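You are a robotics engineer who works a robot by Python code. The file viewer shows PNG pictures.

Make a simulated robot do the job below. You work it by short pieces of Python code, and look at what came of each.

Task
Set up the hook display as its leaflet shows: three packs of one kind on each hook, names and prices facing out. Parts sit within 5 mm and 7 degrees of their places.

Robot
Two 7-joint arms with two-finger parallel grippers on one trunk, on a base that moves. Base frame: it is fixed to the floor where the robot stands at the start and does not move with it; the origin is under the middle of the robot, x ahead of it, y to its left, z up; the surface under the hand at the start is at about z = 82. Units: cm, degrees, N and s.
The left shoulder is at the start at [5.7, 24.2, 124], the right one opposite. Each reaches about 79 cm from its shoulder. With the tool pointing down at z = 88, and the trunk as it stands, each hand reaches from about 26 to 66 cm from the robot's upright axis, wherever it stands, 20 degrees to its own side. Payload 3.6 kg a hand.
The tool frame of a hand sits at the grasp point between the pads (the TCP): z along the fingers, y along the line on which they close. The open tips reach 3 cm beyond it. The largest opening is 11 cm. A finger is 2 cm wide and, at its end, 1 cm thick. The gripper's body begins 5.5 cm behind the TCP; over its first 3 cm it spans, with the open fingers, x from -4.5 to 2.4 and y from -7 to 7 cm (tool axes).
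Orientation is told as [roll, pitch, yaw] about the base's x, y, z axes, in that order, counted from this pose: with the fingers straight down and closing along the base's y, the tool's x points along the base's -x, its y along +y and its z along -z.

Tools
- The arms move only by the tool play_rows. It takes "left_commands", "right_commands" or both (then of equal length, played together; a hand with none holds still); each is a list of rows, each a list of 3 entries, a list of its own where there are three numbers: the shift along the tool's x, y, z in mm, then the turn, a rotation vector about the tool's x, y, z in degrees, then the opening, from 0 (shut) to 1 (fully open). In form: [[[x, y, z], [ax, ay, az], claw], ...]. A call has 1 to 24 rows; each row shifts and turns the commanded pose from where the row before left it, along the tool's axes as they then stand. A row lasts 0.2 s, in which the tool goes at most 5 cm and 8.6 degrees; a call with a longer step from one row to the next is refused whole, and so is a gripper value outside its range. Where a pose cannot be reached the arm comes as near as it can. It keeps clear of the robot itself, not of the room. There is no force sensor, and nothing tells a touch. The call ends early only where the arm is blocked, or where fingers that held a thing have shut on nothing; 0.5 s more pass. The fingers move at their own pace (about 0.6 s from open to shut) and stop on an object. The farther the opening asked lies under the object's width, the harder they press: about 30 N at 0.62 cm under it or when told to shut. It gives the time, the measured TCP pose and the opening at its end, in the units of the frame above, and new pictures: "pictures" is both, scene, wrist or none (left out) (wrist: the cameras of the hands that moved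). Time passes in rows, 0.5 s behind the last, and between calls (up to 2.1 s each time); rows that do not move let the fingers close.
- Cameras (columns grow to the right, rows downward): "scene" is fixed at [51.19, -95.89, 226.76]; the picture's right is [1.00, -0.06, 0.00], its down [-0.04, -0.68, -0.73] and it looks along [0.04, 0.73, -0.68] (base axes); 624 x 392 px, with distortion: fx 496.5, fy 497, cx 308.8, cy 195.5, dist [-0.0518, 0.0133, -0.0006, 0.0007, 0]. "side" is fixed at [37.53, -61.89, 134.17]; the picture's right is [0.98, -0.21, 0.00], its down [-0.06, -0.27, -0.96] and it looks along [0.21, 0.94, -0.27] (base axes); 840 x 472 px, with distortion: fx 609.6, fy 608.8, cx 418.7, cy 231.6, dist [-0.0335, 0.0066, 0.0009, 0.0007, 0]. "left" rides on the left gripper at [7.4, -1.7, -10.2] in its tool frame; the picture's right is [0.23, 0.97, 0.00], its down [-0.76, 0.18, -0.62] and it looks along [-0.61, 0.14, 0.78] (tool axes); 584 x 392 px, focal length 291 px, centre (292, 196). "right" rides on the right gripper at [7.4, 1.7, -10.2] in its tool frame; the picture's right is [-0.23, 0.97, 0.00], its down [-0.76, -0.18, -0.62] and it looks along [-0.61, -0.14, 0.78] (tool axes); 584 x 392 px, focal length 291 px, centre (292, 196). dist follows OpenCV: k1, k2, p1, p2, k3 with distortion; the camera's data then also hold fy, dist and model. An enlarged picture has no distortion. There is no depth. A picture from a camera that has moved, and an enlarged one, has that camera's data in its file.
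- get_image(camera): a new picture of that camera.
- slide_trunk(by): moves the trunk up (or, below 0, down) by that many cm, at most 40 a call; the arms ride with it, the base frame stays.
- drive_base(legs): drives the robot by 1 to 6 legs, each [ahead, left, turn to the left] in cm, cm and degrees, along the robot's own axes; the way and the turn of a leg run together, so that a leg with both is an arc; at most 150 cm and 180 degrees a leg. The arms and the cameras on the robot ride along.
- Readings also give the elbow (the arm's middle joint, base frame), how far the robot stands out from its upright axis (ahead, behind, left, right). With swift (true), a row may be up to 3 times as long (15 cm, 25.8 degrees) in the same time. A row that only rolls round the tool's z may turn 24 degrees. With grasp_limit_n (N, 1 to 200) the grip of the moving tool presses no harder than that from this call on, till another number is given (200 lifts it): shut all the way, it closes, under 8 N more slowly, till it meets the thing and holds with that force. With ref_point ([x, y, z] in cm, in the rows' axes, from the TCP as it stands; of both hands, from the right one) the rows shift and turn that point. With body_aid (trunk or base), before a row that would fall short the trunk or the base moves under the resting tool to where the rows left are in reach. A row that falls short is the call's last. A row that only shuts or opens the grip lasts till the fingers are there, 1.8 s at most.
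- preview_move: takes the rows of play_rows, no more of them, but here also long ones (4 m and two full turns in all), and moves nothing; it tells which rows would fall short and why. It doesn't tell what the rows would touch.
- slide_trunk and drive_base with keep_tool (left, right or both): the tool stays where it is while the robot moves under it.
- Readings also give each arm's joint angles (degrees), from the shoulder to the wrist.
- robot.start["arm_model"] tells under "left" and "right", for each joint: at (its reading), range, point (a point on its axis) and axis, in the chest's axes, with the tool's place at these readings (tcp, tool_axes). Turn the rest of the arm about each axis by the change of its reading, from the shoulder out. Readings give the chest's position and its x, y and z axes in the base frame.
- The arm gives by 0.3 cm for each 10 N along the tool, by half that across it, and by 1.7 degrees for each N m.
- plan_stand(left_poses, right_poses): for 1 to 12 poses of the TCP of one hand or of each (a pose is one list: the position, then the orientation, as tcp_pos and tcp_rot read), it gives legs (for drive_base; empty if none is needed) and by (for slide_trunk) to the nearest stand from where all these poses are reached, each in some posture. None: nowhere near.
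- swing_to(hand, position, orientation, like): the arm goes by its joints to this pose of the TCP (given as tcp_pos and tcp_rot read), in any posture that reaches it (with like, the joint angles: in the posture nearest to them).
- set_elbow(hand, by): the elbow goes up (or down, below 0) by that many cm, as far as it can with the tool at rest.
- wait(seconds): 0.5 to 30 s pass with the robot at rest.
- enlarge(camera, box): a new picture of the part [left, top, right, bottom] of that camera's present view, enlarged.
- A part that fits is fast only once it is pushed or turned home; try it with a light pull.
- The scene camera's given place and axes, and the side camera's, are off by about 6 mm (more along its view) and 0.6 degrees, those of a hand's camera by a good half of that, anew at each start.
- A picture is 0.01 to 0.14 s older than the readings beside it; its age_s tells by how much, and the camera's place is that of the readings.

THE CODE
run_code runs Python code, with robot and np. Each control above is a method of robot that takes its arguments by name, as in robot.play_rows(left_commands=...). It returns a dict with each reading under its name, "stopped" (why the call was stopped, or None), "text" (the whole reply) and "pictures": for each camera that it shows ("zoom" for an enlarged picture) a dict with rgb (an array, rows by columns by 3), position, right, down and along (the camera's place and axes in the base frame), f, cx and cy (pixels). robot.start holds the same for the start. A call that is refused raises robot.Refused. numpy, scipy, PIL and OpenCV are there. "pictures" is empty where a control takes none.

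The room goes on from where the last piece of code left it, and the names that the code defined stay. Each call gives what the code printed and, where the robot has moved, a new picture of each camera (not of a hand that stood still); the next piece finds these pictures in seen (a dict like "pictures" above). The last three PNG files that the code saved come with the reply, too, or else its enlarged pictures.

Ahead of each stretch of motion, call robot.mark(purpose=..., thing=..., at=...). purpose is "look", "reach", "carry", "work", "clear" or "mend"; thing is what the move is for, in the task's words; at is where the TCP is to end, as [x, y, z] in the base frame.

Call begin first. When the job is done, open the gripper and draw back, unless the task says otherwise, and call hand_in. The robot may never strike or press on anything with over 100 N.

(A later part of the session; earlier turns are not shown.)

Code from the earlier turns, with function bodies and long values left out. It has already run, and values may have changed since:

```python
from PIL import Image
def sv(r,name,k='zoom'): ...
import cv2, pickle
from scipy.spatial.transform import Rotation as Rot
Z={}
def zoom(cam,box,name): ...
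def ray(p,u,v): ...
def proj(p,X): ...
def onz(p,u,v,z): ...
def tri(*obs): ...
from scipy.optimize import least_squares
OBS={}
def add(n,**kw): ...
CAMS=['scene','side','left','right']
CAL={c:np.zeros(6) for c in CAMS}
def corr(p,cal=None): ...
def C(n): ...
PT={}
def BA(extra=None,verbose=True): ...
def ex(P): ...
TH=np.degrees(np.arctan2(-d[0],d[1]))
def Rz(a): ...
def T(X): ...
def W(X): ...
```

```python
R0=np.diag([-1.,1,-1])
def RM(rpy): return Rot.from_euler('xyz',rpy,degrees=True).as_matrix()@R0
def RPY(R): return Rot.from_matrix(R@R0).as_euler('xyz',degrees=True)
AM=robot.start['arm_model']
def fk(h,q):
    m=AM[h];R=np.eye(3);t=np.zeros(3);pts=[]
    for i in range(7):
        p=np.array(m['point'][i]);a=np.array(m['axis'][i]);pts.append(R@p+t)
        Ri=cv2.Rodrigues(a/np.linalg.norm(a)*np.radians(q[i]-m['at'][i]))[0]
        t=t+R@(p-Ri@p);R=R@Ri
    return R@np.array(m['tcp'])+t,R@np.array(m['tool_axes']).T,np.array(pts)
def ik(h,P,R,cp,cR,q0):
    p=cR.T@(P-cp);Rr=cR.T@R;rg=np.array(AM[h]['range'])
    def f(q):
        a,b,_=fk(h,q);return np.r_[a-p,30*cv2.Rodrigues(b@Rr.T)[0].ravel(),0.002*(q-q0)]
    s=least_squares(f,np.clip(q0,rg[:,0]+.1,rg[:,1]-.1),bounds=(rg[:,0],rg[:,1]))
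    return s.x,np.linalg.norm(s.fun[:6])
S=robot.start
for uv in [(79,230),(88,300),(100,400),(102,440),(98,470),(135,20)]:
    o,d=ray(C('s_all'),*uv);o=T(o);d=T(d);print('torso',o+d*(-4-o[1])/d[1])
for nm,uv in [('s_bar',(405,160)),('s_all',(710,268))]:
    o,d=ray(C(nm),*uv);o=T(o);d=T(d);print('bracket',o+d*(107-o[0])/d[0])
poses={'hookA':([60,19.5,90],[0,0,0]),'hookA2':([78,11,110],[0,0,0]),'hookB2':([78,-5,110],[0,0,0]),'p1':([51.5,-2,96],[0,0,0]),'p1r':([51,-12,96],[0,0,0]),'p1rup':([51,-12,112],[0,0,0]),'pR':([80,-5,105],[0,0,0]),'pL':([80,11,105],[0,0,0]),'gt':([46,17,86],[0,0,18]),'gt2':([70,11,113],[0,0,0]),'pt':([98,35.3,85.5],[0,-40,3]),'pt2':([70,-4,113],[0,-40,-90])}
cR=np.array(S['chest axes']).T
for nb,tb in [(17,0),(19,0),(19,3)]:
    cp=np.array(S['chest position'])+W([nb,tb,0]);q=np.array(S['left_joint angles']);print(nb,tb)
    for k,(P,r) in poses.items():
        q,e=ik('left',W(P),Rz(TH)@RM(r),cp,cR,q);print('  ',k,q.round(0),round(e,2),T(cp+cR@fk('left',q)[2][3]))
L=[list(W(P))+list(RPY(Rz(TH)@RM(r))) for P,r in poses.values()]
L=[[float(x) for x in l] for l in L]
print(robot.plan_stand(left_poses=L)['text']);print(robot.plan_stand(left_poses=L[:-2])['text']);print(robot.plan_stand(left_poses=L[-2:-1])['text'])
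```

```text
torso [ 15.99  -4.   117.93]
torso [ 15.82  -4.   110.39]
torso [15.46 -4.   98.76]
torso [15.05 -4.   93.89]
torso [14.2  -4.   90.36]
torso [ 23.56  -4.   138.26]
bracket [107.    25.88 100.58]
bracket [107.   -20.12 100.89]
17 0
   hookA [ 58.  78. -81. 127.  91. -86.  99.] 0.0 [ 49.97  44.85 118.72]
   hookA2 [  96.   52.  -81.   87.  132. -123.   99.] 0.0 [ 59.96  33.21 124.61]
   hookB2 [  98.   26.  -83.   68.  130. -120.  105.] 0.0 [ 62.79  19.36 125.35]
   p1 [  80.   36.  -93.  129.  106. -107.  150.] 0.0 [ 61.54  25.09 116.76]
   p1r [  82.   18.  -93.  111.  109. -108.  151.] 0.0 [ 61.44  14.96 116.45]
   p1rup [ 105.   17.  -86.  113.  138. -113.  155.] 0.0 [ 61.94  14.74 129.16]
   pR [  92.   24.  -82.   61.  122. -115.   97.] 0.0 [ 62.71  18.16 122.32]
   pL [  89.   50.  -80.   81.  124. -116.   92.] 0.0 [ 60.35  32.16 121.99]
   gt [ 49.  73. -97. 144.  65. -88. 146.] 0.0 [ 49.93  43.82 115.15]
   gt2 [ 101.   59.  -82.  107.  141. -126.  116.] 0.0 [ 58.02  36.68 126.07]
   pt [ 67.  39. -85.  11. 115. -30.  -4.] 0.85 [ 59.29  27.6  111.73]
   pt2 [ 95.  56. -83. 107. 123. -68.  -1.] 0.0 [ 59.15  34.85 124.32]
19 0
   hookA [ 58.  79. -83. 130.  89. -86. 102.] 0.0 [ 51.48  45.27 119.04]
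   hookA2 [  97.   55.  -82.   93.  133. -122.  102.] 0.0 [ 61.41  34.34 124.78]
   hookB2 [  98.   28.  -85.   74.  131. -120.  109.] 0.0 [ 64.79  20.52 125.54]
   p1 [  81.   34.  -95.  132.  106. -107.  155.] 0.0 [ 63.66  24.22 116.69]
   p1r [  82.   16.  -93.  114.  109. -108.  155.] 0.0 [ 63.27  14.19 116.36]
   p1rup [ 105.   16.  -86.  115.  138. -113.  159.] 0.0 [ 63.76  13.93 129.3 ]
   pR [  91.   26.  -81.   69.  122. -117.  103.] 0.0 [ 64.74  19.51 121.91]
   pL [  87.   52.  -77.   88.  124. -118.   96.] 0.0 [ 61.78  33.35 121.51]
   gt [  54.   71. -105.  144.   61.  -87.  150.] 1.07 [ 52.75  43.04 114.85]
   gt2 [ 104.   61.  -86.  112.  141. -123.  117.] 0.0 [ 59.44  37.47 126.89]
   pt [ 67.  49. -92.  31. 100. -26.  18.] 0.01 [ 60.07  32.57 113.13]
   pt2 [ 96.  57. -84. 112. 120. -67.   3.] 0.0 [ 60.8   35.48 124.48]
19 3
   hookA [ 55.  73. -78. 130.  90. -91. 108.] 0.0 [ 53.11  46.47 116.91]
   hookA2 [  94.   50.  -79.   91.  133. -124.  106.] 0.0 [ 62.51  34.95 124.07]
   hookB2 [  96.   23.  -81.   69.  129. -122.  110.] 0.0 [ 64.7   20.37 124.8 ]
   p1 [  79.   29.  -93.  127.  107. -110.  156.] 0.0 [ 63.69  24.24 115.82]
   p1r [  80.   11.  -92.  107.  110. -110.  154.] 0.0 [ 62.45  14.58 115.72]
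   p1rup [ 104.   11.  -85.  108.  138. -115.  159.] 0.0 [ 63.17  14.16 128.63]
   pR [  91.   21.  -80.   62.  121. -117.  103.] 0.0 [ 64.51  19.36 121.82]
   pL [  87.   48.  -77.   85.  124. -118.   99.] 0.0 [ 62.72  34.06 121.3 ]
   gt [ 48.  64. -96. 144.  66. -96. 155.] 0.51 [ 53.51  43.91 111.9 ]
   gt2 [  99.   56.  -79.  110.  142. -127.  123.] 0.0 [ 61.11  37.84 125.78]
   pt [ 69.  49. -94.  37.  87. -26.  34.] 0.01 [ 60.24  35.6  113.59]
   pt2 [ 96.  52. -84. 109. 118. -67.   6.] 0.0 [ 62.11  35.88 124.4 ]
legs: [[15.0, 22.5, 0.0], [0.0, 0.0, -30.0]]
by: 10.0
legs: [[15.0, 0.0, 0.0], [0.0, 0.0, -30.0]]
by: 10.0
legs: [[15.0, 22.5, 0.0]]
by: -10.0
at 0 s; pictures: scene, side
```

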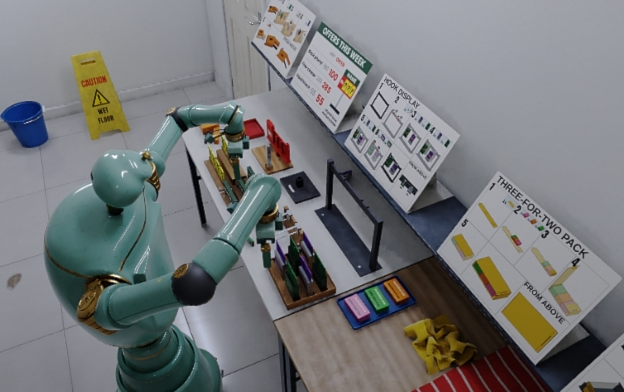

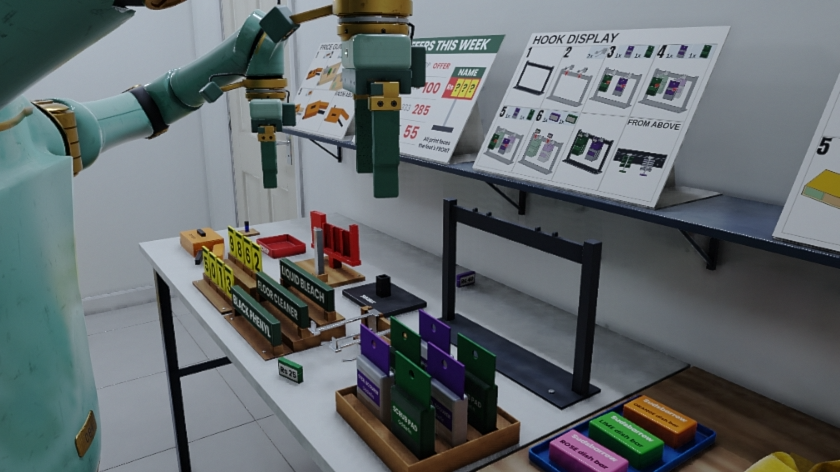

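```python
ST=dict(robot.start)
def upd(r,show=True):
    for k,v in r.items():
        if k not in('pictures','text'): ST[k]=v
    if show:
        P,R=cur();print('t',ST['time'],'stop',r.get('stopped'),'TCP(T)',T(P),'rpy(T)',RPY(Rz(-TH)@R),'w',ST['left_width'],'q',np.round(ST['left_joint angles']),'elb',T(ST['left_elbow']))
    return r
def cur(h='left'): return np.array(ST[h+'_tcp_pos'],float),RM(ST[h+'_tcp_rot'])
def RT(r=0,p=0,y=0): return Rz(TH)@RM([r,p,y])
from scipy.spatial.transform import Slerp
def path(P0,Rs,w0,wps,vmax=3.6,rmax=6.5,blend=3.0,acc=1.6,nmin=2,n=None):
    """wps: list of (P,R,width_cm); rounded corners, eased speed"""
    Ps=[P0]+[np.array(w[0],float) for w in wps];RR=Rot.from_matrix([Rs]+[w[1] for w in wps]);ws=[w0]+[w[2] for w in wps]
    L=[max(np.linalg.norm(Ps[i+1]-Ps[i]),np.degrees((RR[i].inv()*RR[i+1]).magnitude())*vmax/rmax,1e-3) for i in range(len(wps))]
    s=np.r_[0,np.cumsum(L)];sl=Slerp(s,RR);Ps=np.array(Ps)
    lin=lambda u:np.array([np.interp(u,s,Ps[:,k]) for k in range(3)])
    bl=blend if np.ndim(blend) else [blend]*len(wps)
    def pos(u):
        for i in range(1,len(s)-1):
            b=min(bl[i-1],L[i-1]/2,L[i]/2)
            if abs(u-s[i])<b:
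                t=(u-s[i]+b)/(2*b);return (1-t)**2*lin(s[i]-b)+2*t*(1-t)*Ps[i]+t*t*lin(s[i]+b)
        return lin(u)
    N=n or nmin
    while True:
        v=np.array([min(vmax,acc*(i+.6),acc*0.7*(N-i-.5)) for i in range(N)])
        if n or v.sum()>=s[-1]: break
        N+=1
    us=np.minimum(np.cumsum(v)/v.sum()*s[-1],s[-1])
    return [(pos(u),sl(u).as_matrix(),float(np.interp(u,s,ws))) for u in us]
def torows(P,R,pts):
    rows=[]
    for p,r,w in pts:
        rows.append([[float(x) for x in 10*R.T@(p-P)],[float(x) for x in np.degrees(Rot.from_matrix(R.T@r).as_rotvec())],float(np.clip(w/11,0,1))]);P,R=p,r
    return rows
def mark(purpose,thing,at): robot.mark(purpose=purpose,thing=thing,at=[round(float(x),1) for x in at])
mark('reach','first hook',W([60.5,11.5,90]))
d=W([16,0,0])
r=upd(robot.drive_base(legs=[[float(d[0]),float(d[1]),0]]));print(r['text'])
```

```text
t 2.7 stop None TCP(T) [ 63.39  22.46 118.  ] rpy(T) [  0.     0.   -22.54] w 10.98 q [  96.   80.  -64.  120.  164. -148.  102.] elb [ 49.35  44.96 125.36]
time: 2.7
left_tcp_pos: [50.09, 44.87, 118.0]
left_tcp_rot: [0.0, 0.0, -0.2]
left_width: 10.98
left_joint angles: [96.1, 80.5, -63.8, 119.7, 163.9, -148.0, 102.1]
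left_elbow: [28.56, 60.34, 125.36]
right_tcp_pos: [60.67, -0.15, 126.0]
right_tcp_rot: [0.0, 0.0, -0.2]
right_width: 11.0
right_joint angles: [131.0, 17.3, -100.8, 83.7, -95.4, 115.7, -154.1]
right_elbow: [45.99, -24.8, 141.16]
trunk travel left (down, up): [-35.6, 40.8]
robot x, y, heading: [15.28, 6.05, -0.0]
stands out: [51.2, 31.5, 61.4, 37.5]
chest position: [18.83, 6.02, 124.16]
chest axes: [[0.9947, -0.0033, -0.1031], [0.0033, 1.0, -0.0002], [0.1031, -0.0001, 0.9947]]
at 3 s; pictures: scene, right, left, side
```

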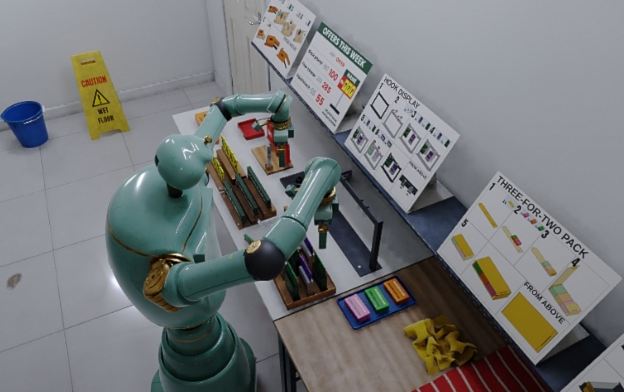

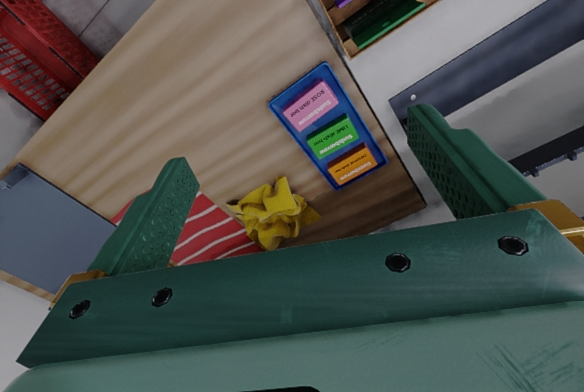

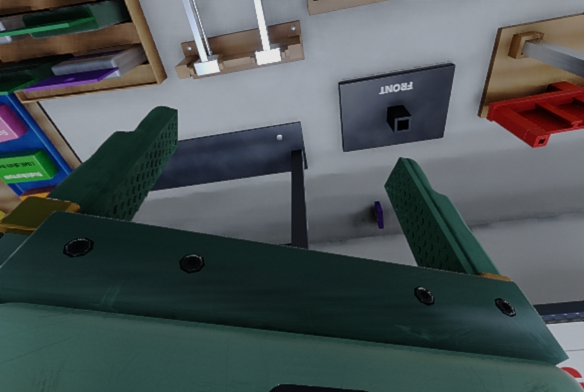

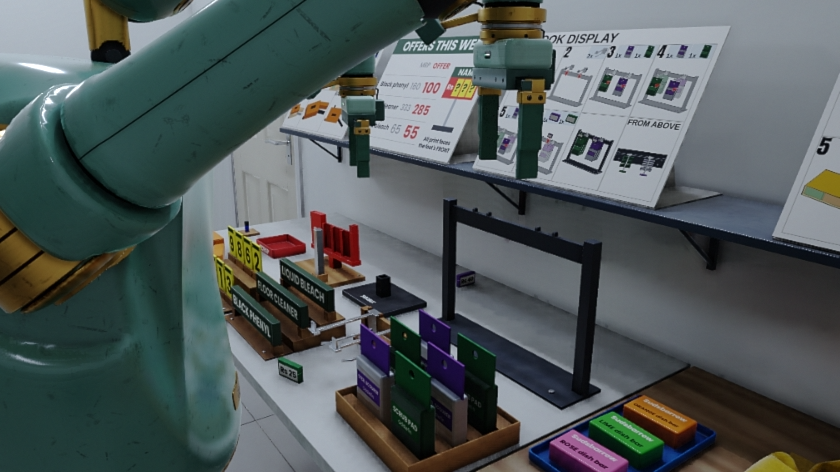

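```python
zoom('left',[170,0,320,100],'l2_hook')
zoom('left',[260,110,410,240],'l2_base')
zoom('side',[400,0,580,190],'s_grip')
```

```text
at 3 s; pictures: l2_hook.png, l2_base.png, s_grip.png
```

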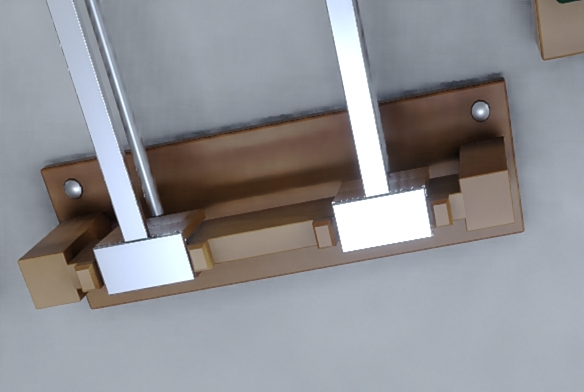

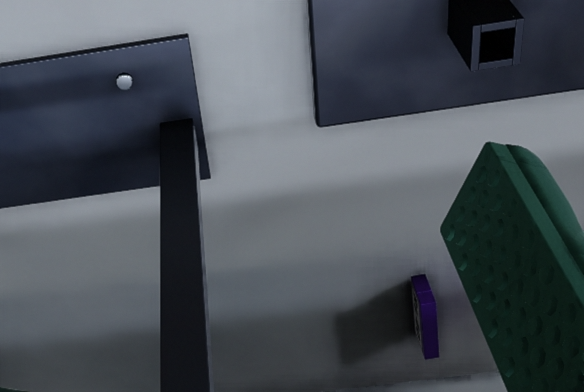

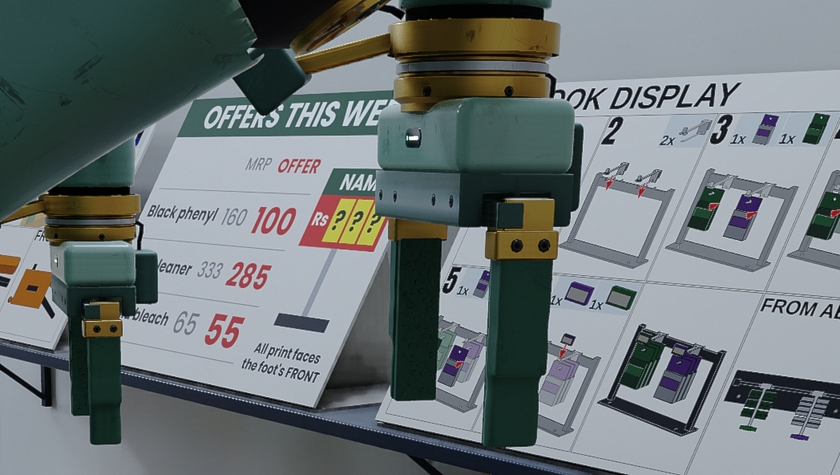

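```python
add('hsR',l2_hook=(73,188));add('hsL',l2_hook=(481,111))
add('Asfl',l2_hook=(425,189));add('Asfr',l2_hook=(333,201));add('Asrl',l2_hook=(432,237))
add('Bsfl',l2_hook=(182,233));add('Bsfr',l2_hook=(94,248));add('Bsrl',l2_hook=(194,280));add('Bsrr',l2_hook=(108,294))
add('fsL',l2_base=(124,81));add('fbfl',l2_base=(188,36));add('fbrl',l2_base=(211,178))
add('pt_fr',l2_base=(425,359));add('pt_rr',l2_base=(439,357));add('pb_fl',l2_base=(411,276));add('pb_rl',l2_base=(424,274))
BA(ex)
for n in PT: print(n,T(PT[n]))
def onT(name,u,v,ax,val):
    o,d=ray(C(name),u,v);o=T(o);d=T(d);return o+d*(val-o[ax])/d[ax]
tA=(T(PT['Apfl'])[1]+T(PT['Apfr'])[1])/2
for k,uv in dict(tip=(257,293),bend=(312,289),bend2=(345,274),root=(603,201),tabtopfar=(196,141)).items(): print(k,onT('s_hook',*uv,1,tA))
tB=(T(PT['Bpfl'])[1]+T(PT['Bpfr'])[1])/2
for k,uv in dict(tip=(401,413),bend=(462,408),x=(497,396)).items(): print(k,onT('s_hook',*uv,1,tB))
n0=(T(PT['P1l'])[0]+T(PT['P1r'])[0])/2-.15
for uv in [(188,171),(188,190),(189,210),(178,187),(198,193)]: print('hole',onT('s_pack',*uv,0,n0))
```

```text
{'scene': array([-0.09,  0.09, -0.67, -0.3 ,  0.27, -0.08]), 'side': array([-0.35,  0.16, -0.45,  0.06,  0.32, -0.19]), 'left': array([ 0.16,  0.08,  0.18,  0.11, -0.07,  0.3 ]), 'right': array([-0.07,  0.08,  0.13, -0.04, -0.18,  0.31])}
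c_bar rms 0.5 []
c_hook rms 0.8 []
c_pack rms 1.1 []
c_ptag rms 1.2 []
l2_base rms 0.6 []
l2_hook rms 0.9 []
l_base rms 0.5 []
l_gtag rms 1.0 []
l_hook rms 0.7 []
l_pack rms 0.9 []
l_ptag rms 2.8 [('pb_rl', array([-5.02, -1.1 ]))]
r_pack rms 0.8 []
s_bar rms 0.3 []
s_gtag rms 0.2 []
s_hook rms 0.7 []
s_pack rms 0.6 []
s_ptag rms 0.5 []
postL [ 82.77  20.53 107.89]
postR [ 82.63 -14.76 107.9 ]
pip1 [ 82.7   12.65 107.58]
pip2 [ 82.72   8.89 107.58]
pip3 [ 82.61  -3.45 107.58]
pip4 [ 82.58  -7.32 107.58]
P1l [51.86  2.13 95.98]
P1r [51.54 -6.25 95.97]
G2l [57.14  2.02 95.97]
G2r [56.77 -6.37 95.98]
P3l [62.32  1.71 95.98]
P3r [61.97 -6.58 95.97]
G1l [51.48 -8.22 95.96]
G1r [ 51.15 -16.55  95.97]
P2l [56.67 -8.46 95.97]
P2r [ 56.33 -16.81  96.  ]
G3l [61.94 -8.65 95.96]
G3r [ 61.58 -16.98  95.97]
Apfl [51.52 20.67 88.15]
Apfr [51.53 18.34 88.13]
Aprr [52.67 18.29 88.19]
Bpfl [51.51 12.64 88.1 ]
Bpfr [51.51 10.26 88.14]
Asfl [63.93 20.96 88.54]
Asfr [63.89 17.98 88.52]
Asrl [65.33 20.92 88.61]
Bsfl [63.9  12.96 88.55]
Bsfr [63.86  9.96 88.54]
Bsrl [65.33 12.89 88.62]
Bsrr [65.28  9.91 88.67]
hsR [62.93  7.88 82.64]
hsL [62.99 22.96 82.64]
fsL [78.65 17.88 82.7 ]
fbfl [76.75 21.84 82.33]
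fbrl [86.29 21.82 82.26]
gt_fl [45.06 19.35 84.65]
gt_rl [45.96 19.66 84.66]
gt_fr [46.66 14.39 84.66]
gt_rr [47.57 14.68 84.68]
gb_fl [45.06 19.31 81.69]
pt_fr [101.91  34.62  84.83]
pt_rr [101.81  35.5   84.86]
pt_rl [96.71 35.23 84.8 ]
pb_fl [96.75 34.28 81.81]
pb_rl [96.65 35.19 81.85]
tip [53.32 19.51 85.3 ]
bend [54.92 19.51 84.97]
bend2 [55.91 19.51 85.14]
root [63.94 19.51 85.17]
tabtopfar [51.78 19.51 90.05]
tip [53.31 11.45 85.29]
bend [55.03 11.45 84.92]
x [56.04 11.45 84.96]
hole [51.55 -2.06 95.11]
hole [51.55 -2.04 94.4 ]
hole [51.55 -2.09 93.68]
hole [51.55 -1.38 94.24]
hole [51.55 -2.7  94.56]
at 3 s; pictures: none, as the robot has not moved
```

```python
zoom('left',[130,95,205,165],'l2_f1')
zoom('left',[365,145,440,215],'l2_f2')
zoom('side',[325,140,395,185],'s2_f')
P,R=cur()
for nm in ['l2_f1','l2_f2','s2_f']:
    print(nm,[(x,y,proj(C(nm),P+R@np.array([x,y,3.]))) for y in(-5.5,5.5) for x in (1,-1)])
P,R=cur('right');print([(x,y,proj(C('s_grip'),P+R@np.array([x,y,3.]))) for y in(-6.5,-5.5,5.5) for x in (1,-1)])
```

```text
l2_f1 [(1, -5.5, array([346.22,  69.83])), (-1, -5.5, array([349.84, 280.93])), (1, 5.5, array([1581.53,  329.27])), (-1, 5.5, array([1492.02,  500.77]))]
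l2_f2 [(1, -5.5, array([-969.78, -210.17])), (-1, -5.5, array([-966.16,    0.93])), (1, 5.5, array([265.53,  49.27])), (-1, 5.5, array([176.02, 220.77]))]
s2_f [(1, -5.5, array([380.25, 388.95])), (-1, -5.5, array([503.56, 384.61])), (1, 5.5, array([306.75, 276.28])), (-1, 5.5, array([419.14, 272.74]))]
[(1, -6.5, array([488.86, 443.95])), (-1, -6.5, array([535.83, 442.18])), (1, -5.5, array([479.75, 439.43])), (-1, -5.5, array([526.07, 437.72])), (1, 5.5, array([395.43, 397.58])), (-1, 5.5, array([435.56, 396.36]))]
at 3 s; pictures: l2_f1.png, l2_f2.png, s2_f.png
```

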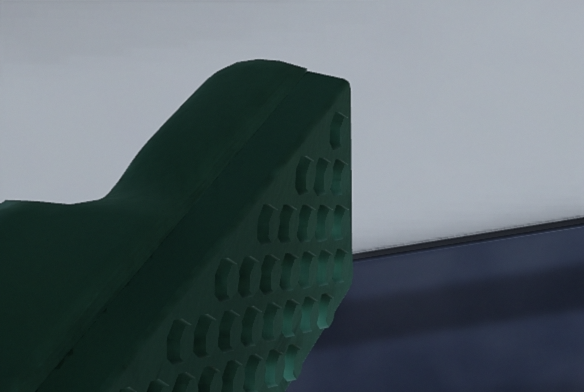

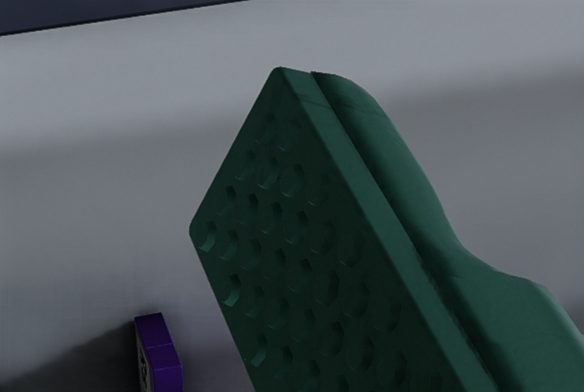

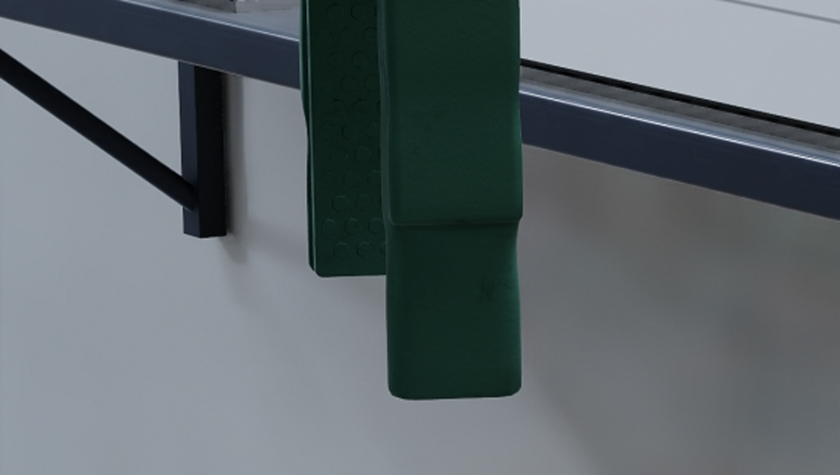

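```python
GR={}  # pose groups: key -> (P,R) reading
GR[('left',0)]=(np.array(S['left_tcp_pos']),RM(S['left_tcp_rot']));GR[('right',0)]=(np.array(S['right_tcp_pos']),RM(S['right_tcp_rot']))
GR[('left',1)]=cur();GR[('right',1)]=cur('right');GID=1
for k,p in Z.items(): p['g']=1 if k in('l2_hook','l2_base','s_grip','l2_f1','l2_f2','s2_f') else 0
GD={}
def zoom(cam,box,name,gain=None):
    r=robot.enlarge(camera=cam,box=[int(round(b)) for b in box]); p=r['pictures']['zoom']; p['cam']=cam;p['g']=GID
    im=p['rgb']
    if gain: im=(255*(im/255.)**gain).astype(np.uint8)
    Image.fromarray(im).save(name+'.png'); Z[name]=p; return p
def gpose(key,gd=None):
    P,R=GR[key];d=(GD if gd is None else gd).get(key,np.zeros(6));return P+d[:3],cv2.Rodrigues(np.radians(d[3:]))[0]@R
def corr(p,cal=None,gd=None):
    d=(cal or CAL)[p['cam']]
    if 'R' not in p:
        R=np.stack([p['right'],p['down'],p['along']],1); U,_,Vt=np.linalg.svd(R);p['R']=U@Vt
    R=p['R'];R2=R@cv2.Rodrigues(np.radians(d[3:]))[0];o=p['position']+R@d[:3]
    key=(p['cam'],p['g'])
    if key in GR:
        P,Rr=GR[key];P2,Rr2=gpose(key,gd);D=Rr2@Rr.T;o=P2+D@(o-P);R2=D@R2
    return dict(f=p['f'],cx=p['cx'],cy=p['cy'],position=o,right=R2[:,0],down=R2[:,1],along=R2[:,2])
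TO=[('l2_f1','left',(1,-5.49,3),(349,80)),('l2_f1','left',(-1,-5.49,3),(353,286)),('l2_f2','left',(1,5.49,3),(277,64)),('l2_f2','left',(-1,5.49,3),(188,232)),
('s2_f','left',(1,5.49,3),(315,277)),('s2_f','left',(1,-6.45,3),(391,401)),('s2_f','left',(-1,-6.45,3),(520,396)),
('s_grip','right',(1,-6.45,3),(489,448)),('s_grip','right',(-1,-6.45,3),(536,446)),('s_grip','right',(1,5.5,3),(394,401)),('s_grip','right',(-1,5.5,3),(435,400))]
def BA(extra=None,verbose=True):
    names=[n for n in OBS if len(OBS[n])>1]
    X0=[tri(*[(C(k),*v) for k,v in OBS[n].items()])[0] for n in names]
    ims=sorted({k for n in names for k in OBS[n]})
    keys=sorted({(Z[k]['cam'],Z[k]['g']) for k in ims if Z[k]['cam'] in('left','right')}|{(h,Z[k]['g']) for k,h,_,_ in TO})
    idx={k:[i for i,n in enumerate(names) if k in OBS[n]] for k in ims}
    uv={k:np.array([OBS[names[i]][k] for i in idx[k]],float) for k in ims};o=24+6*len(keys)
    def f(x,det=False):
        cal={c:x[6*i:6*i+6] for i,c in enumerate(CAMS)};gd={k:x[24+6*i:30+6*i] for i,k in enumerate(keys)};P=x[o:].reshape(-1,3);r=[];D={}
        for k in ims:
            e=proj(corr(Z[k],cal,gd),P[idx[k]])-uv[k]; D[k]=e
            sg=1.2 if Z[k]['cam'] in('scene','side') else max(1.2,Z[k]['f']*0.0012)
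            r.append(e.ravel()/sg)
        D['TO']=[]
        for k,h,X,u in TO:
            Pp,Rp=gpose((h,Z[k]['g']),gd);c=corr(Z[k],cal,gd);Xw=Pp+Rp@np.array(X);e=(proj(c,Xw)-u)*((Xw-c['position'])@c['along'])/c['f'];D['TO'].append(e);r.append(e/0.03)
        for c in CAMS:
            s=1 if c in('scene','side') else .55
            r.append(cal[c]/(s*np.array([.4,.4,.7,.4,.4,.4])))
        for k in keys: r.append(gd[k]/np.array([.07,.07,.07,.1,.1,.1]))
        if extra: r.append(np.array(extra(dict(zip(names,P)))))
        if det: return D
        return np.concatenate(r)
    x0=np.concatenate([np.concatenate([CAL[c] for c in CAMS]+[GD.get(k,np.zeros(6)) for k in keys]),np.ravel(X0)])
    s=least_squares(f,x0,loss='soft_l1',f_scale=2,max_nfev=25,x_scale='jac')
    for i,c in enumerate(CAMS): CAL[c]=s.x[6*i:6*i+6]
    for i,k in enumerate(keys): GD[k]=s.x[24+6*i:30+6*i]
    PT.update(zip(names,s.x[o:].reshape(-1,3)))
    D=f(s.x,True)
    if verbose:
        print(CAL);print(GD);print('TO',np.array(D['TO']).ravel())
        for k in ims:
            bad=[(names[i],e) for i,e in zip(idx[k],D[k]) if np.abs(e).max()>3.5]
            if bad: print(k,bad)
BA(ex)
for n in PT: print(n,T(PT[n]))
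```

```text
{'scene': array([ 0.1 , -0.14,  0.11, -0.34,  0.17, -0.33]), 'side': array([-0.09,  0.04,  0.1 ,  0.04,  0.11, -0.34]), 'left': array([ 0.03, -0.04,  0.27,  0.07,  0.18,  0.12]), 'right': array([ 0.11,  0.1 ,  0.18, -0.04, -0.06,  0.21])}
{('left', 0): array([ 0.07, -0.01,  0.06, -0.05, -0.03, -0.01]), ('left', 1): array([0.  , 0.  , 0.02, 0.06, 0.04, 0.02]), ('right', 0): array([ 0.01,  0.01,  0.  ,  0.01, -0.01, -0.04]), ('right', 1): array([-0.09, -0.  , -0.09, -0.04,  0.01,  0.13])}
TO [ 0.03 -0.02  0.01  0.03 -0.01 -0.02 -0.04  0.01 -0.02 -0.02  0.03 -0.
 -0.04  0.01 -0.03 -0.   -0.01  0.01  0.05 -0.01  0.02 -0.02]
c_pack [('G1r', array([-0.47,  3.78]))]
l_ptag [('pb_rl', array([-4.02, -1.  ]))]
postL [ 82.59  20.67 107.98]
postR [ 82.63 -14.43 108.  ]
pip1 [ 82.55  12.82 107.68]
pip2 [ 82.59   9.09 107.68]
pip3 [ 82.56  -3.17 107.68]
pip4 [ 82.55  -7.02 107.67]
P1l [51.9   2.17 96.13]
P1r [51.64 -6.12 96.1 ]
G2l [57.18  2.13 96.11]
G2r [56.84 -6.24 96.13]
P3l [62.33  1.83 96.12]
P3r [62.02 -6.43 96.11]
G1l [51.59 -8.08 96.1 ]
G1r [ 51.28 -16.39  96.11]
P2l [56.75 -8.32 96.11]
P2r [ 56.45 -16.62  96.15]
G3l [61.99 -8.48 96.11]
G3r [ 61.69 -16.75  96.12]
Apfl [51.5  20.62 88.31]
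Apfr [51.53 18.3  88.29]
Aprr [52.66 18.26 88.36]
Bpfl [51.53 12.63 88.27]
Bpfr [51.54 10.27 88.31]
Asfl [63.86 20.98 88.7 ]
Asfr [63.83 18.02 88.68]
Asrl [65.24 20.94 88.78]
Bsfl [63.87 13.03 88.7 ]
Bsfr [63.85 10.05 88.69]
Bsrl [65.29 12.97 88.78]
Bsrr [65.26 10.01 88.82]
hsR [62.95  7.99 82.81]
hsL [62.92 22.97 82.82]
fsL [78.53 17.99 82.88]
fbfl [76.62 21.92 82.51]
fbrl [86.12 21.95 82.45]
gt_fl [45.09 19.27 84.83]
gt_rl [45.98 19.58 84.84]
gt_fr [46.7  14.35 84.84]
gt_rr [47.6  14.65 84.86]
gb_fl [45.09 19.24 81.88]
pt_fr [101.63  34.78  85.02]
pt_rr [101.53  35.65  85.04]
pt_rl [96.44 35.35 84.98]
pb_fl [96.48 34.39 82.01]
pb_rl [96.38 35.3  82.05]
at 3 s; pictures: none, as the robot has not moved
```

```python
CMD={'left':list(gpose(('left',1)))+[11.],'right':list(gpose(('right',1)))+[11.]}
def newg():
    global GID
    GID+=1;GR[('left',GID)]=cur();GR[('right',GID)]=cur('right')
def play(pts,rpts=None,preview=False,**kw):
    out=None
    if preview:
        a=dict(left_commands=torows(*CMD['left'][:2],pts[::-1][::int(np.ceil(len(pts)/24))][::-1]))
        if rpts: a['right_commands']=torows(*CMD['right'][:2],rpts)
        print(len(pts),robot.preview_move(**a)['text']);return
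    for i in range(0,len(pts),24):
        a=dict(left_commands=torows(*CMD['left'][:2],pts[i:i+24]))
        if rpts: a['right_commands']=torows(*CMD['right'][:2],rpts[i:i+24])
        out=robot.play_rows(**a,**kw);upd(out);CMD['left']=list(pts[i:i+24][-1])
        if rpts: CMD['right']=list(rpts[i:i+24][-1])
        newg();P,R=cur();print('  meas-cmd',T(P-CMD['left'][0]),T(np.degrees(Rot.from_matrix(R@CMD['left'][1].T).as_rotvec())))
        if out['stopped']: print(out['text']);raise RuntimeError('stopped')
    return out
def go(wps,preview=False,pk={},**kw):
    return play(path(*CMD['left'],[(W(p),r,w) for p,r,w in wps],**kw),preview=preview,**pk)
def grip(w,**kw):
    P,R,_=CMD['left'];return play([(P,R,w)],**kw)
rp=path(*CMD['right'],[([48,-28,112],RM([0,0,-35]),11),([27,-40,93],RM([0,0,-60]),11)],vmax=4.5,blend=15)
lp=path(*CMD['left'],[(W([60.8,11.48,104]),RT(0,0,.3),4.5),(W([60.8,11.48,95]),RT(0,0,.3),3.5)],n=len(rp),blend=5)
play(lp,rp,preview=True)
```

```text
18 right hand would fall short: row 12, 13, 14, 15 (row 12: joint 4 at its end (1 is at the shoulder); short by 2.2 cm and 2.0 degrees; another posture of the arm reaches the last pose; with body_aid the robot looks for a place from which the rows are in reach)
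at 3 s; pictures: scene, side
```

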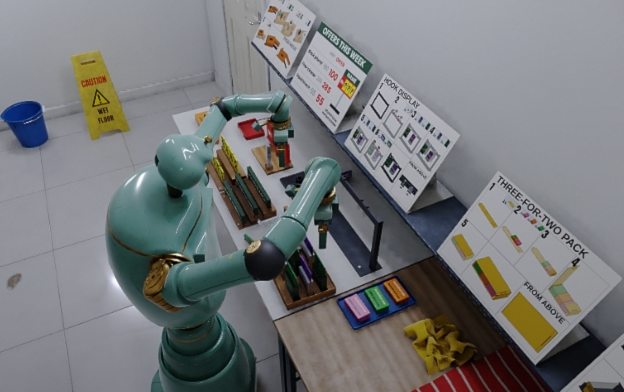

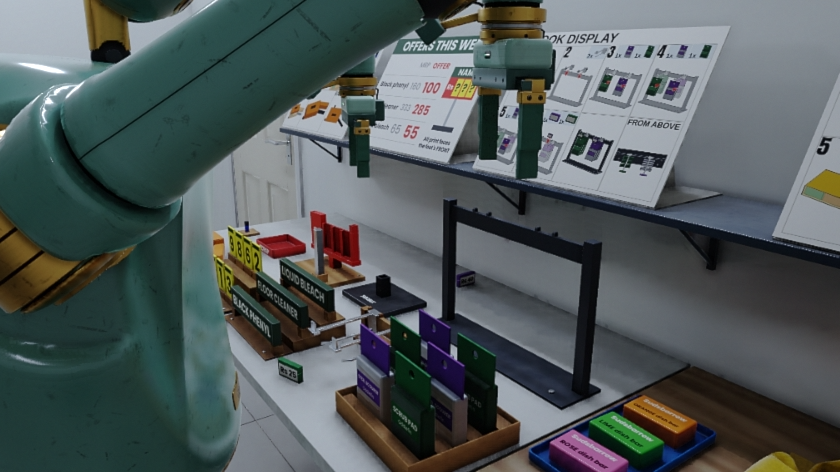

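```python
rp=path(*CMD['right'],[([55,-28,106],RM([0,0,-35]),11),([28,-41,86],RM([0,0,-70]),11)],vmax=4.7,blend=12)
lp=path(*CMD['left'],[(W([60.8,11.48,104]),RT(0,0,.3),4.5),(W([60.8,11.48,95]),RT(0,0,.3),3.5)],n=len(rp),blend=5)
play(lp,rp,preview=True)
cp=np.array(ST['chest position']);q=np.array(ST['right_joint angles'])
for P,R,w in rp[::2]+rp[-1:]:
    q,e=ik('right',P,R,cp,cR,q);print(q.round(),round(e,2),cp+cR@fk('right',q)[2][3])
```

```text
19 every row is in reach
[ 131.   19. -101.   86.  -96.  115. -152.] 0.0 [ 46.05 -25.76 140.87]
[ 128.   30. -101.   98.  -99.  112. -143.] 0.0 [ 45.26 -31.28 138.48]
[ 123.   44. -103.  110. -105.  109. -135.] 0.0 [ 42.61 -37.98 134.58]
[ 119.   58. -106.  117. -112.  107. -131.] 0.0 [ 38.31 -43.29 130.53]
[ 114.   72. -108.  124. -119.  104. -127.] 0.0 [ 32.66 -47.02 126.87]
[ 107.   86. -110.  130. -126.   99. -122.] 0.0 [ 25.64 -49.13 123.92]
[ 102.  101. -117.  136. -133.   91. -117.] 0.0 [ 17.53 -49.3  122.32]
[  98.  115. -126.  136. -139.   80. -114.] 0.0 [ 10.01 -47.53 121.86]
[  97.  123. -133.  132. -142.   71. -114.] 0.0 [  5.71 -45.56 121.62]
[  97.  125. -136.  130. -142.   68. -114.] 0.0 [  4.52 -44.85 121.49]
[  97.  125. -136.  130. -142.   68. -114.] 0.0 [  4.52 -44.85 121.49]
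at 3 s; pictures: scene, side
```

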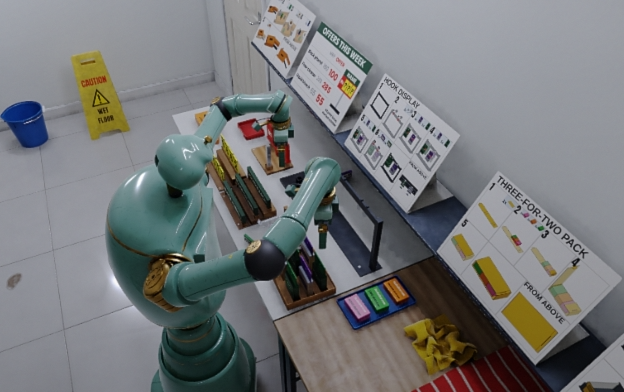

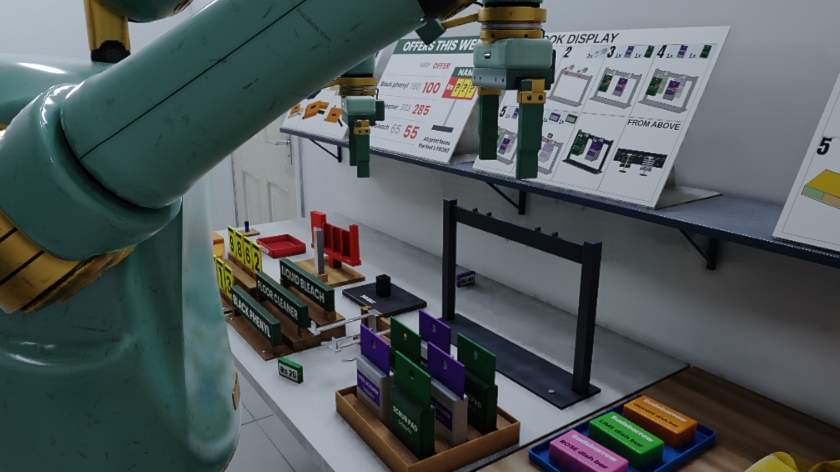

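```python
mark('reach','first hook',W([60.8,11.48,89.8]))
play(lp,rp)
print(ST['chest position'],ST['right_tcp_pos'],ST['right_elbow'])
zoom('left',[150,0,450,200],'l3_hook')
zoom('side',[320,255,440,365],'s3_hook')
for n in ['Bsfl','Bsfr','Bsrl','Bsrr','Asfl','Asfr','Asrl','hsR','hsL']: print(n,proj(C('l3_hook'),PT[n]))
```

```text
t 6.9 stop None TCP(T) [60.78 11.39 95.05] rpy(T) [ 0.1  -0.1   0.26] w 3.5 q [  62.   64.  -72.  125.  105. -106.  115.] elb [ 53.59  39.6  116.21]
  meas-cmd [-0.02 -0.09  0.05] [ 0.1  -0.1  -0.04]
[18.69, 5.99, 124.31] [27.85, -41.01, 86.02] [8.44, -47.13, 125.67]
Bsfl [293.82 331.96]
Bsfr [207.72 313.87]
Bsrl [282.12 365.26]
Bsrr [199.68 349.63]
Asfl [506.22 374.14]
Asfr [430.24 357.89]
Asrl [488.44 403.62]
hsR [173.45 207.04]
hsL [514.85 283.82]
at 7 s; pictures: scene, right, left, side, l3_hook.png, s3_hook.png
```

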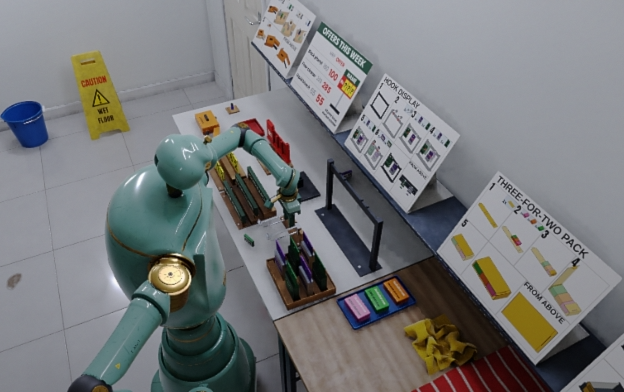

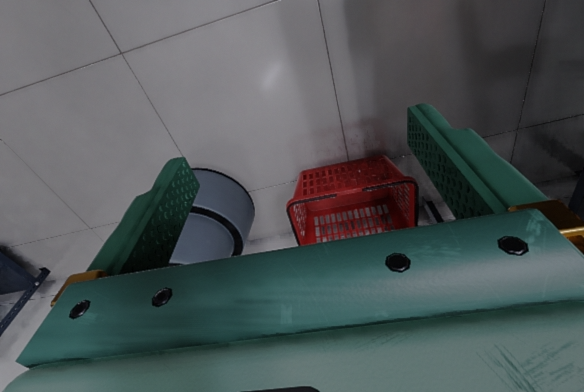

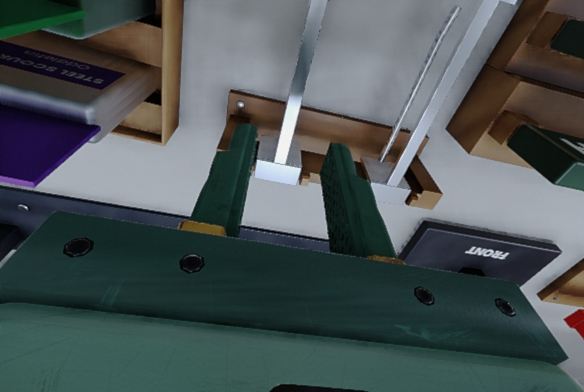

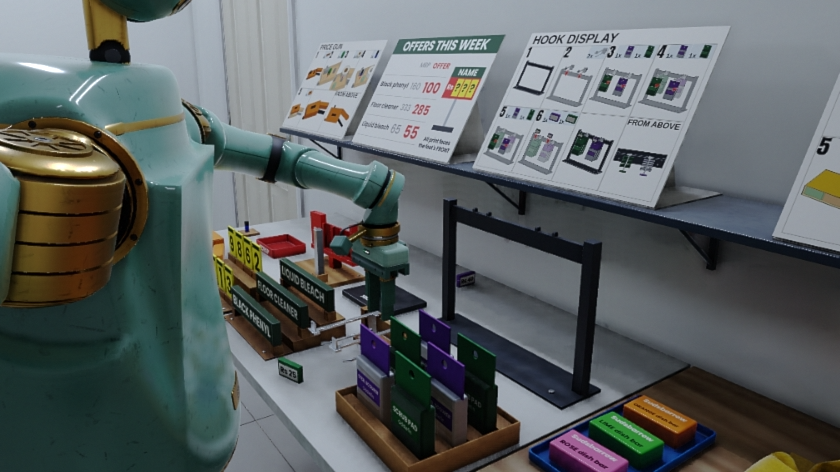

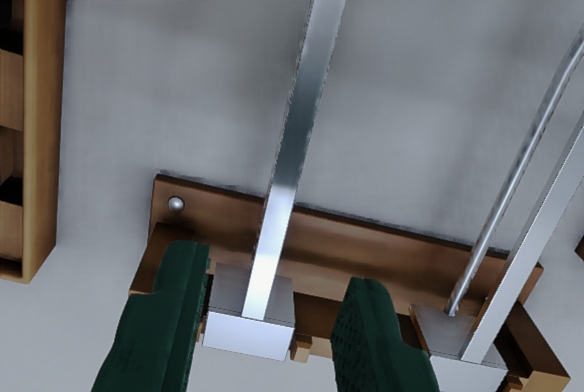

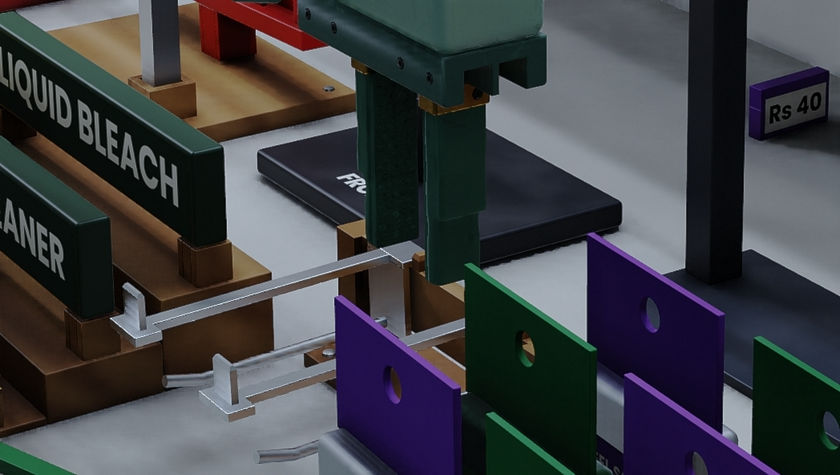

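```python
for n,v in dict(Bsfl=(295,327),Bsfr=(208,310),Bsrl=(284,361),Bsrr=(201,345),Asfl=(508,370),Asfr=(430,355),hsR=(176,204)).items(): add(n,l3_hook=v)
zoom('left',[0,110,130,220],'l3_p')
zoom('left',[350,0,540,200],'l3_A')
zoom('scene',[255,205,315,250],'c3_hook')
print(proj(C('l3_p'),[PT['P3l']]),proj(C('c3_hook'),[PT[k] for k in ['Apfl','Apfr','Bpfl','Bpfr']]))
```

```text
[[103.   281.67]] [[ 74.82 139.4 ]
 [ 94.29 173.43]
 [141.96 259.15]
 [162.45 295.06]]
at 7 s; pictures: l3_p.png, l3_A.png, c3_hook.png
```

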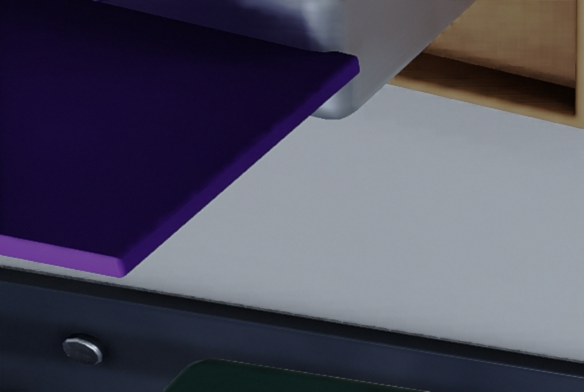

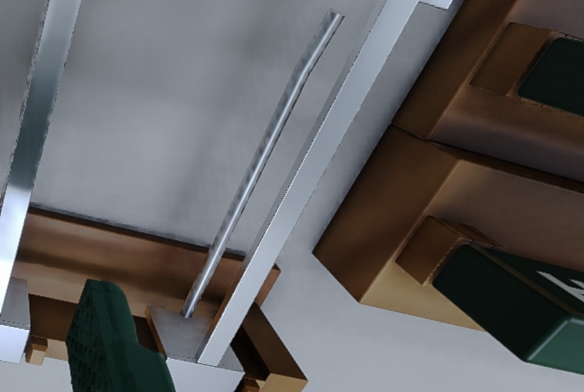

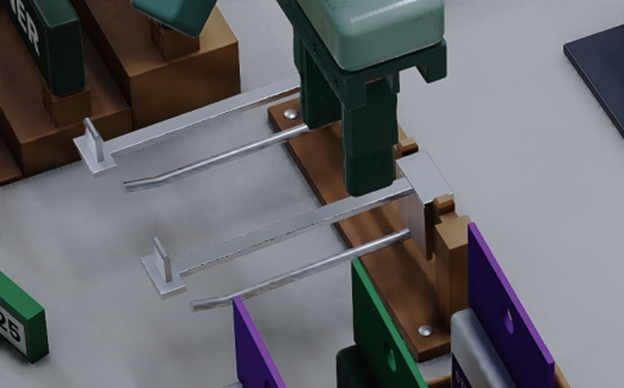

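```python
add('P3l',l3_p=(122,268));add('Apfl',c3_hook=(73,139));add('Apfr',c3_hook=(93,172));add('Bpfl',c3_hook=(141,258));add('Bpfr',c3_hook=(162,294))
add('Atip',s_hook=(257,293),c3_hook=(125,187),l3_A=(336,14));add('Btip',s_hook=(401,413),c3_hook=(192,307))
add('Aroot',s_hook=(603,201),l3_A=(187,314));add('hsL',c3_hook=(290,114))
BA(ex)
for n in PT: print(n,T(PT[n]))
```

```text
{'scene': array([ 0.09, -0.04,  0.14, -0.33,  0.16, -0.3 ]), 'side': array([-0.1 ,  0.02, -0.01,  0.  ,  0.1 , -0.24]), 'left': array([ 0.03, -0.02,  0.26,  0.15,  0.18,  0.13]), 'right': array([ 0.08,  0.06,  0.14, -0.03, -0.08,  0.19])}
{('left', 0): array([ 0.04, -0.01,  0.05, -0.04, -0.  , -0.02]), ('left', 1): array([-0.01,  0.01, -0.02,  0.07,  0.05,  0.03]), ('right', 0): array([ 0.01,  0.01,  0.  ,  0.01, -0.  , -0.04]), ('right', 1): array([-0.08, -0.01, -0.12, -0.04,  0.01,  0.13]), ('left', 2): array([ 0.04, -0.  ,  0.07, -0.01, -0.02, -0.02])}
TO [ 0.04 -0.02  0.02  0.03 -0.02 -0.02 -0.04  0.01 -0.02 -0.02  0.03 -0.
 -0.04  0.01 -0.03  0.   -0.02  0.01  0.05 -0.01  0.02 -0.02]
c_pack [('G1r', array([-0.55,  3.65]))]
l_gtag [('gt_rl', array([ 0.43, -3.62]))]
l_ptag [('pb_rl', array([-3.8 , -1.16]))]
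postL [ 82.56  20.65 107.91]
postR [ 82.59 -14.48 107.92]
pip1 [ 82.52  12.8  107.6 ]
pip2 [ 82.56   9.06 107.6 ]
pip3 [ 82.51  -3.21 107.6 ]
pip4 [ 82.51  -7.06 107.6 ]
P1l [51.86  2.21 96.06]
P1r [51.58 -6.11 96.04]
G2l [57.14  2.15 96.03]
G2r [56.8  -6.22 96.06]
P3l [62.31  1.89 96.03]
P3r [61.98 -6.41 96.03]
G1l [51.54 -8.07 96.03]
G1r [ 51.23 -16.38  96.04]
P2l [56.71 -8.3  96.04]
P2r [ 56.39 -16.62  96.08]
G3l [61.95 -8.47 96.03]
G3r [ 61.64 -16.76  96.04]
Apfl [51.42 20.65 88.26]
Apfr [51.46 18.34 88.25]
Aprr [52.59 18.29 88.3 ]
Bpfl [51.46 12.66 88.22]
Bpfr [51.47 10.3  88.25]
Asfl [63.8  21.01 88.63]
Asfr [63.79 18.03 88.61]
Asrl [65.2  20.97 88.7 ]
Bsfl [63.83 13.04 88.6 ]
Bsfr [63.81 10.05 88.6 ]
Bsrl [65.24 12.99 88.69]
Bsrr [65.22 10.02 88.72]
hsR [62.9   8.01 82.72]
hsL [62.85 23.   82.74]
fsL [78.5  18.02 82.76]
fbfl [76.59 21.95 82.39]
fbrl [86.09 21.98 82.33]
gt_fl [45.01 19.31 84.78]
gt_rl [45.89 19.62 84.79]
gt_fr [46.62 14.38 84.79]
gt_rr [47.52 14.68 84.81]
gb_fl [45.   19.27 81.83]
pt_fr [101.63  34.83  84.87]
pt_rr [101.53  35.71  84.89]
pt_rl [96.43 35.4  84.85]
pb_fl [96.47 34.44 81.87]
pb_rl [96.37 35.36 81.91]
Atip [53.25 19.52 85.41]
Btip [53.23 11.45 85.44]
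Aroot [63.82 19.63 85.24]
at 7 s; pictures: none, as the robot has not moved
```

```python
print([onT('s_bar',*uv,0,82.13) for uv in [(690,313),(82,122),(684,398)]])
go([([60.8,11.51,89.7],RT(0,0,.3),2.5)])
grip(0,grasp_limit_n=30)
zoom('left',[180,60,380,250],'l4')
```

```text
[array([ 82.13, -13.1 , 106.91]), array([ 82.13,  19.24, 106.93]), array([ 82.13, -13.14, 103.99])]
t 7.9 stop None TCP(T) [60.8  11.44 89.87] rpy(T) [0.1  0.   0.26] w 2.61 q [  56.   62.  -73.  121.   95. -100.  111.] elb [ 53.13  39.06 113.5 ]
  meas-cmd [ 0.   -0.07  0.17] [ 0.1   0.   -0.04]
t 8.5 stop None TCP(T) [60.83 11.42 89.85] rpy(T) [0.1  0.   0.26] w 0.68 q [  56.   62.  -73.  121.   95. -100.  111.] elb [ 53.13  39.06 113.5 ]
  meas-cmd [ 0.03 -0.09  0.15] [ 0.1   0.   -0.04]
at 9 s; pictures: scene, left, side, l4.png
```

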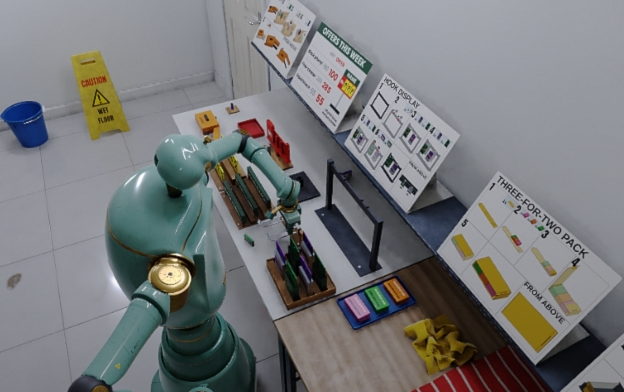

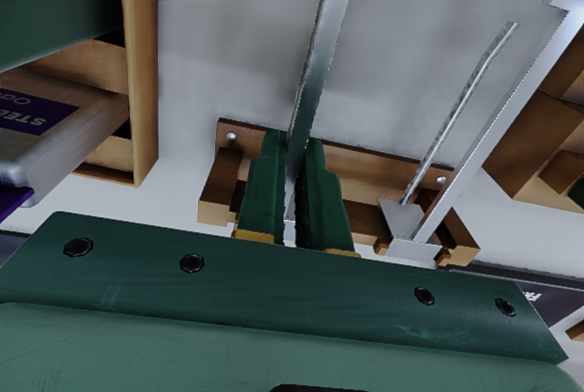

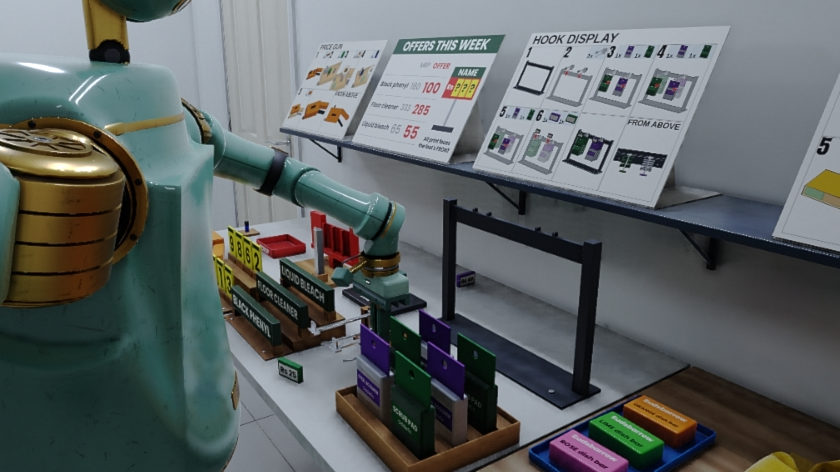

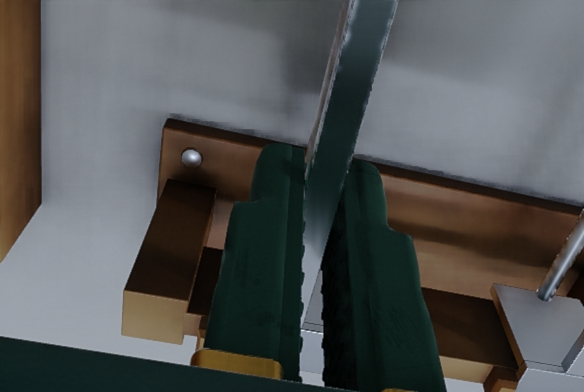

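```python
gB=cur()
mark('carry','first hook',W([78.83,-5.08,108.3]))
go([([60.8,11.51,106],RT(0,0,.3),0),([72,-3,114.5],RT(),0),([78.83,-5.08,113.2],RT(),0)],blend=5)
def around(cam,X,half,name,gain=None):
    """zoom around table-frame point X, half width in cm"""
    p=robot.get_image(camera=cam)['pictures'][cam];X=W(X);u=proj(p,X);d=(X-p['position'])@p['along'];h=half*p['f']/d;Hh,Ww=p['rgb'].shape[:2]
    b=[max(0,u[0]-h),max(0,u[1]-h*Hh/Ww),min(Ww,u[0]+h),min(Hh,u[1]+h*Hh/Ww)];return zoom(cam,b,name,gain)
around('side',[78,-5,109.5],10,'s5',.7);around('scene',[79,-5,109.5],10,'c5',.7);zoom('left',[130,90,450,280],'l5',.7)
```

```text
t 12.0 stop None TCP(T) [ 78.71  -5.06 113.24] rpy(T) [0.1  0.   0.26] w 0.68 q [  95.   23.  -71.   61.  130. -134.  109.] elb [ 61.83  17.28 124.94]
  meas-cmd [-0.12  0.02  0.04] [0.1  0.   0.26]
at 12 s; pictures: scene, left, side, s5.png, c5.png, l5.png
```

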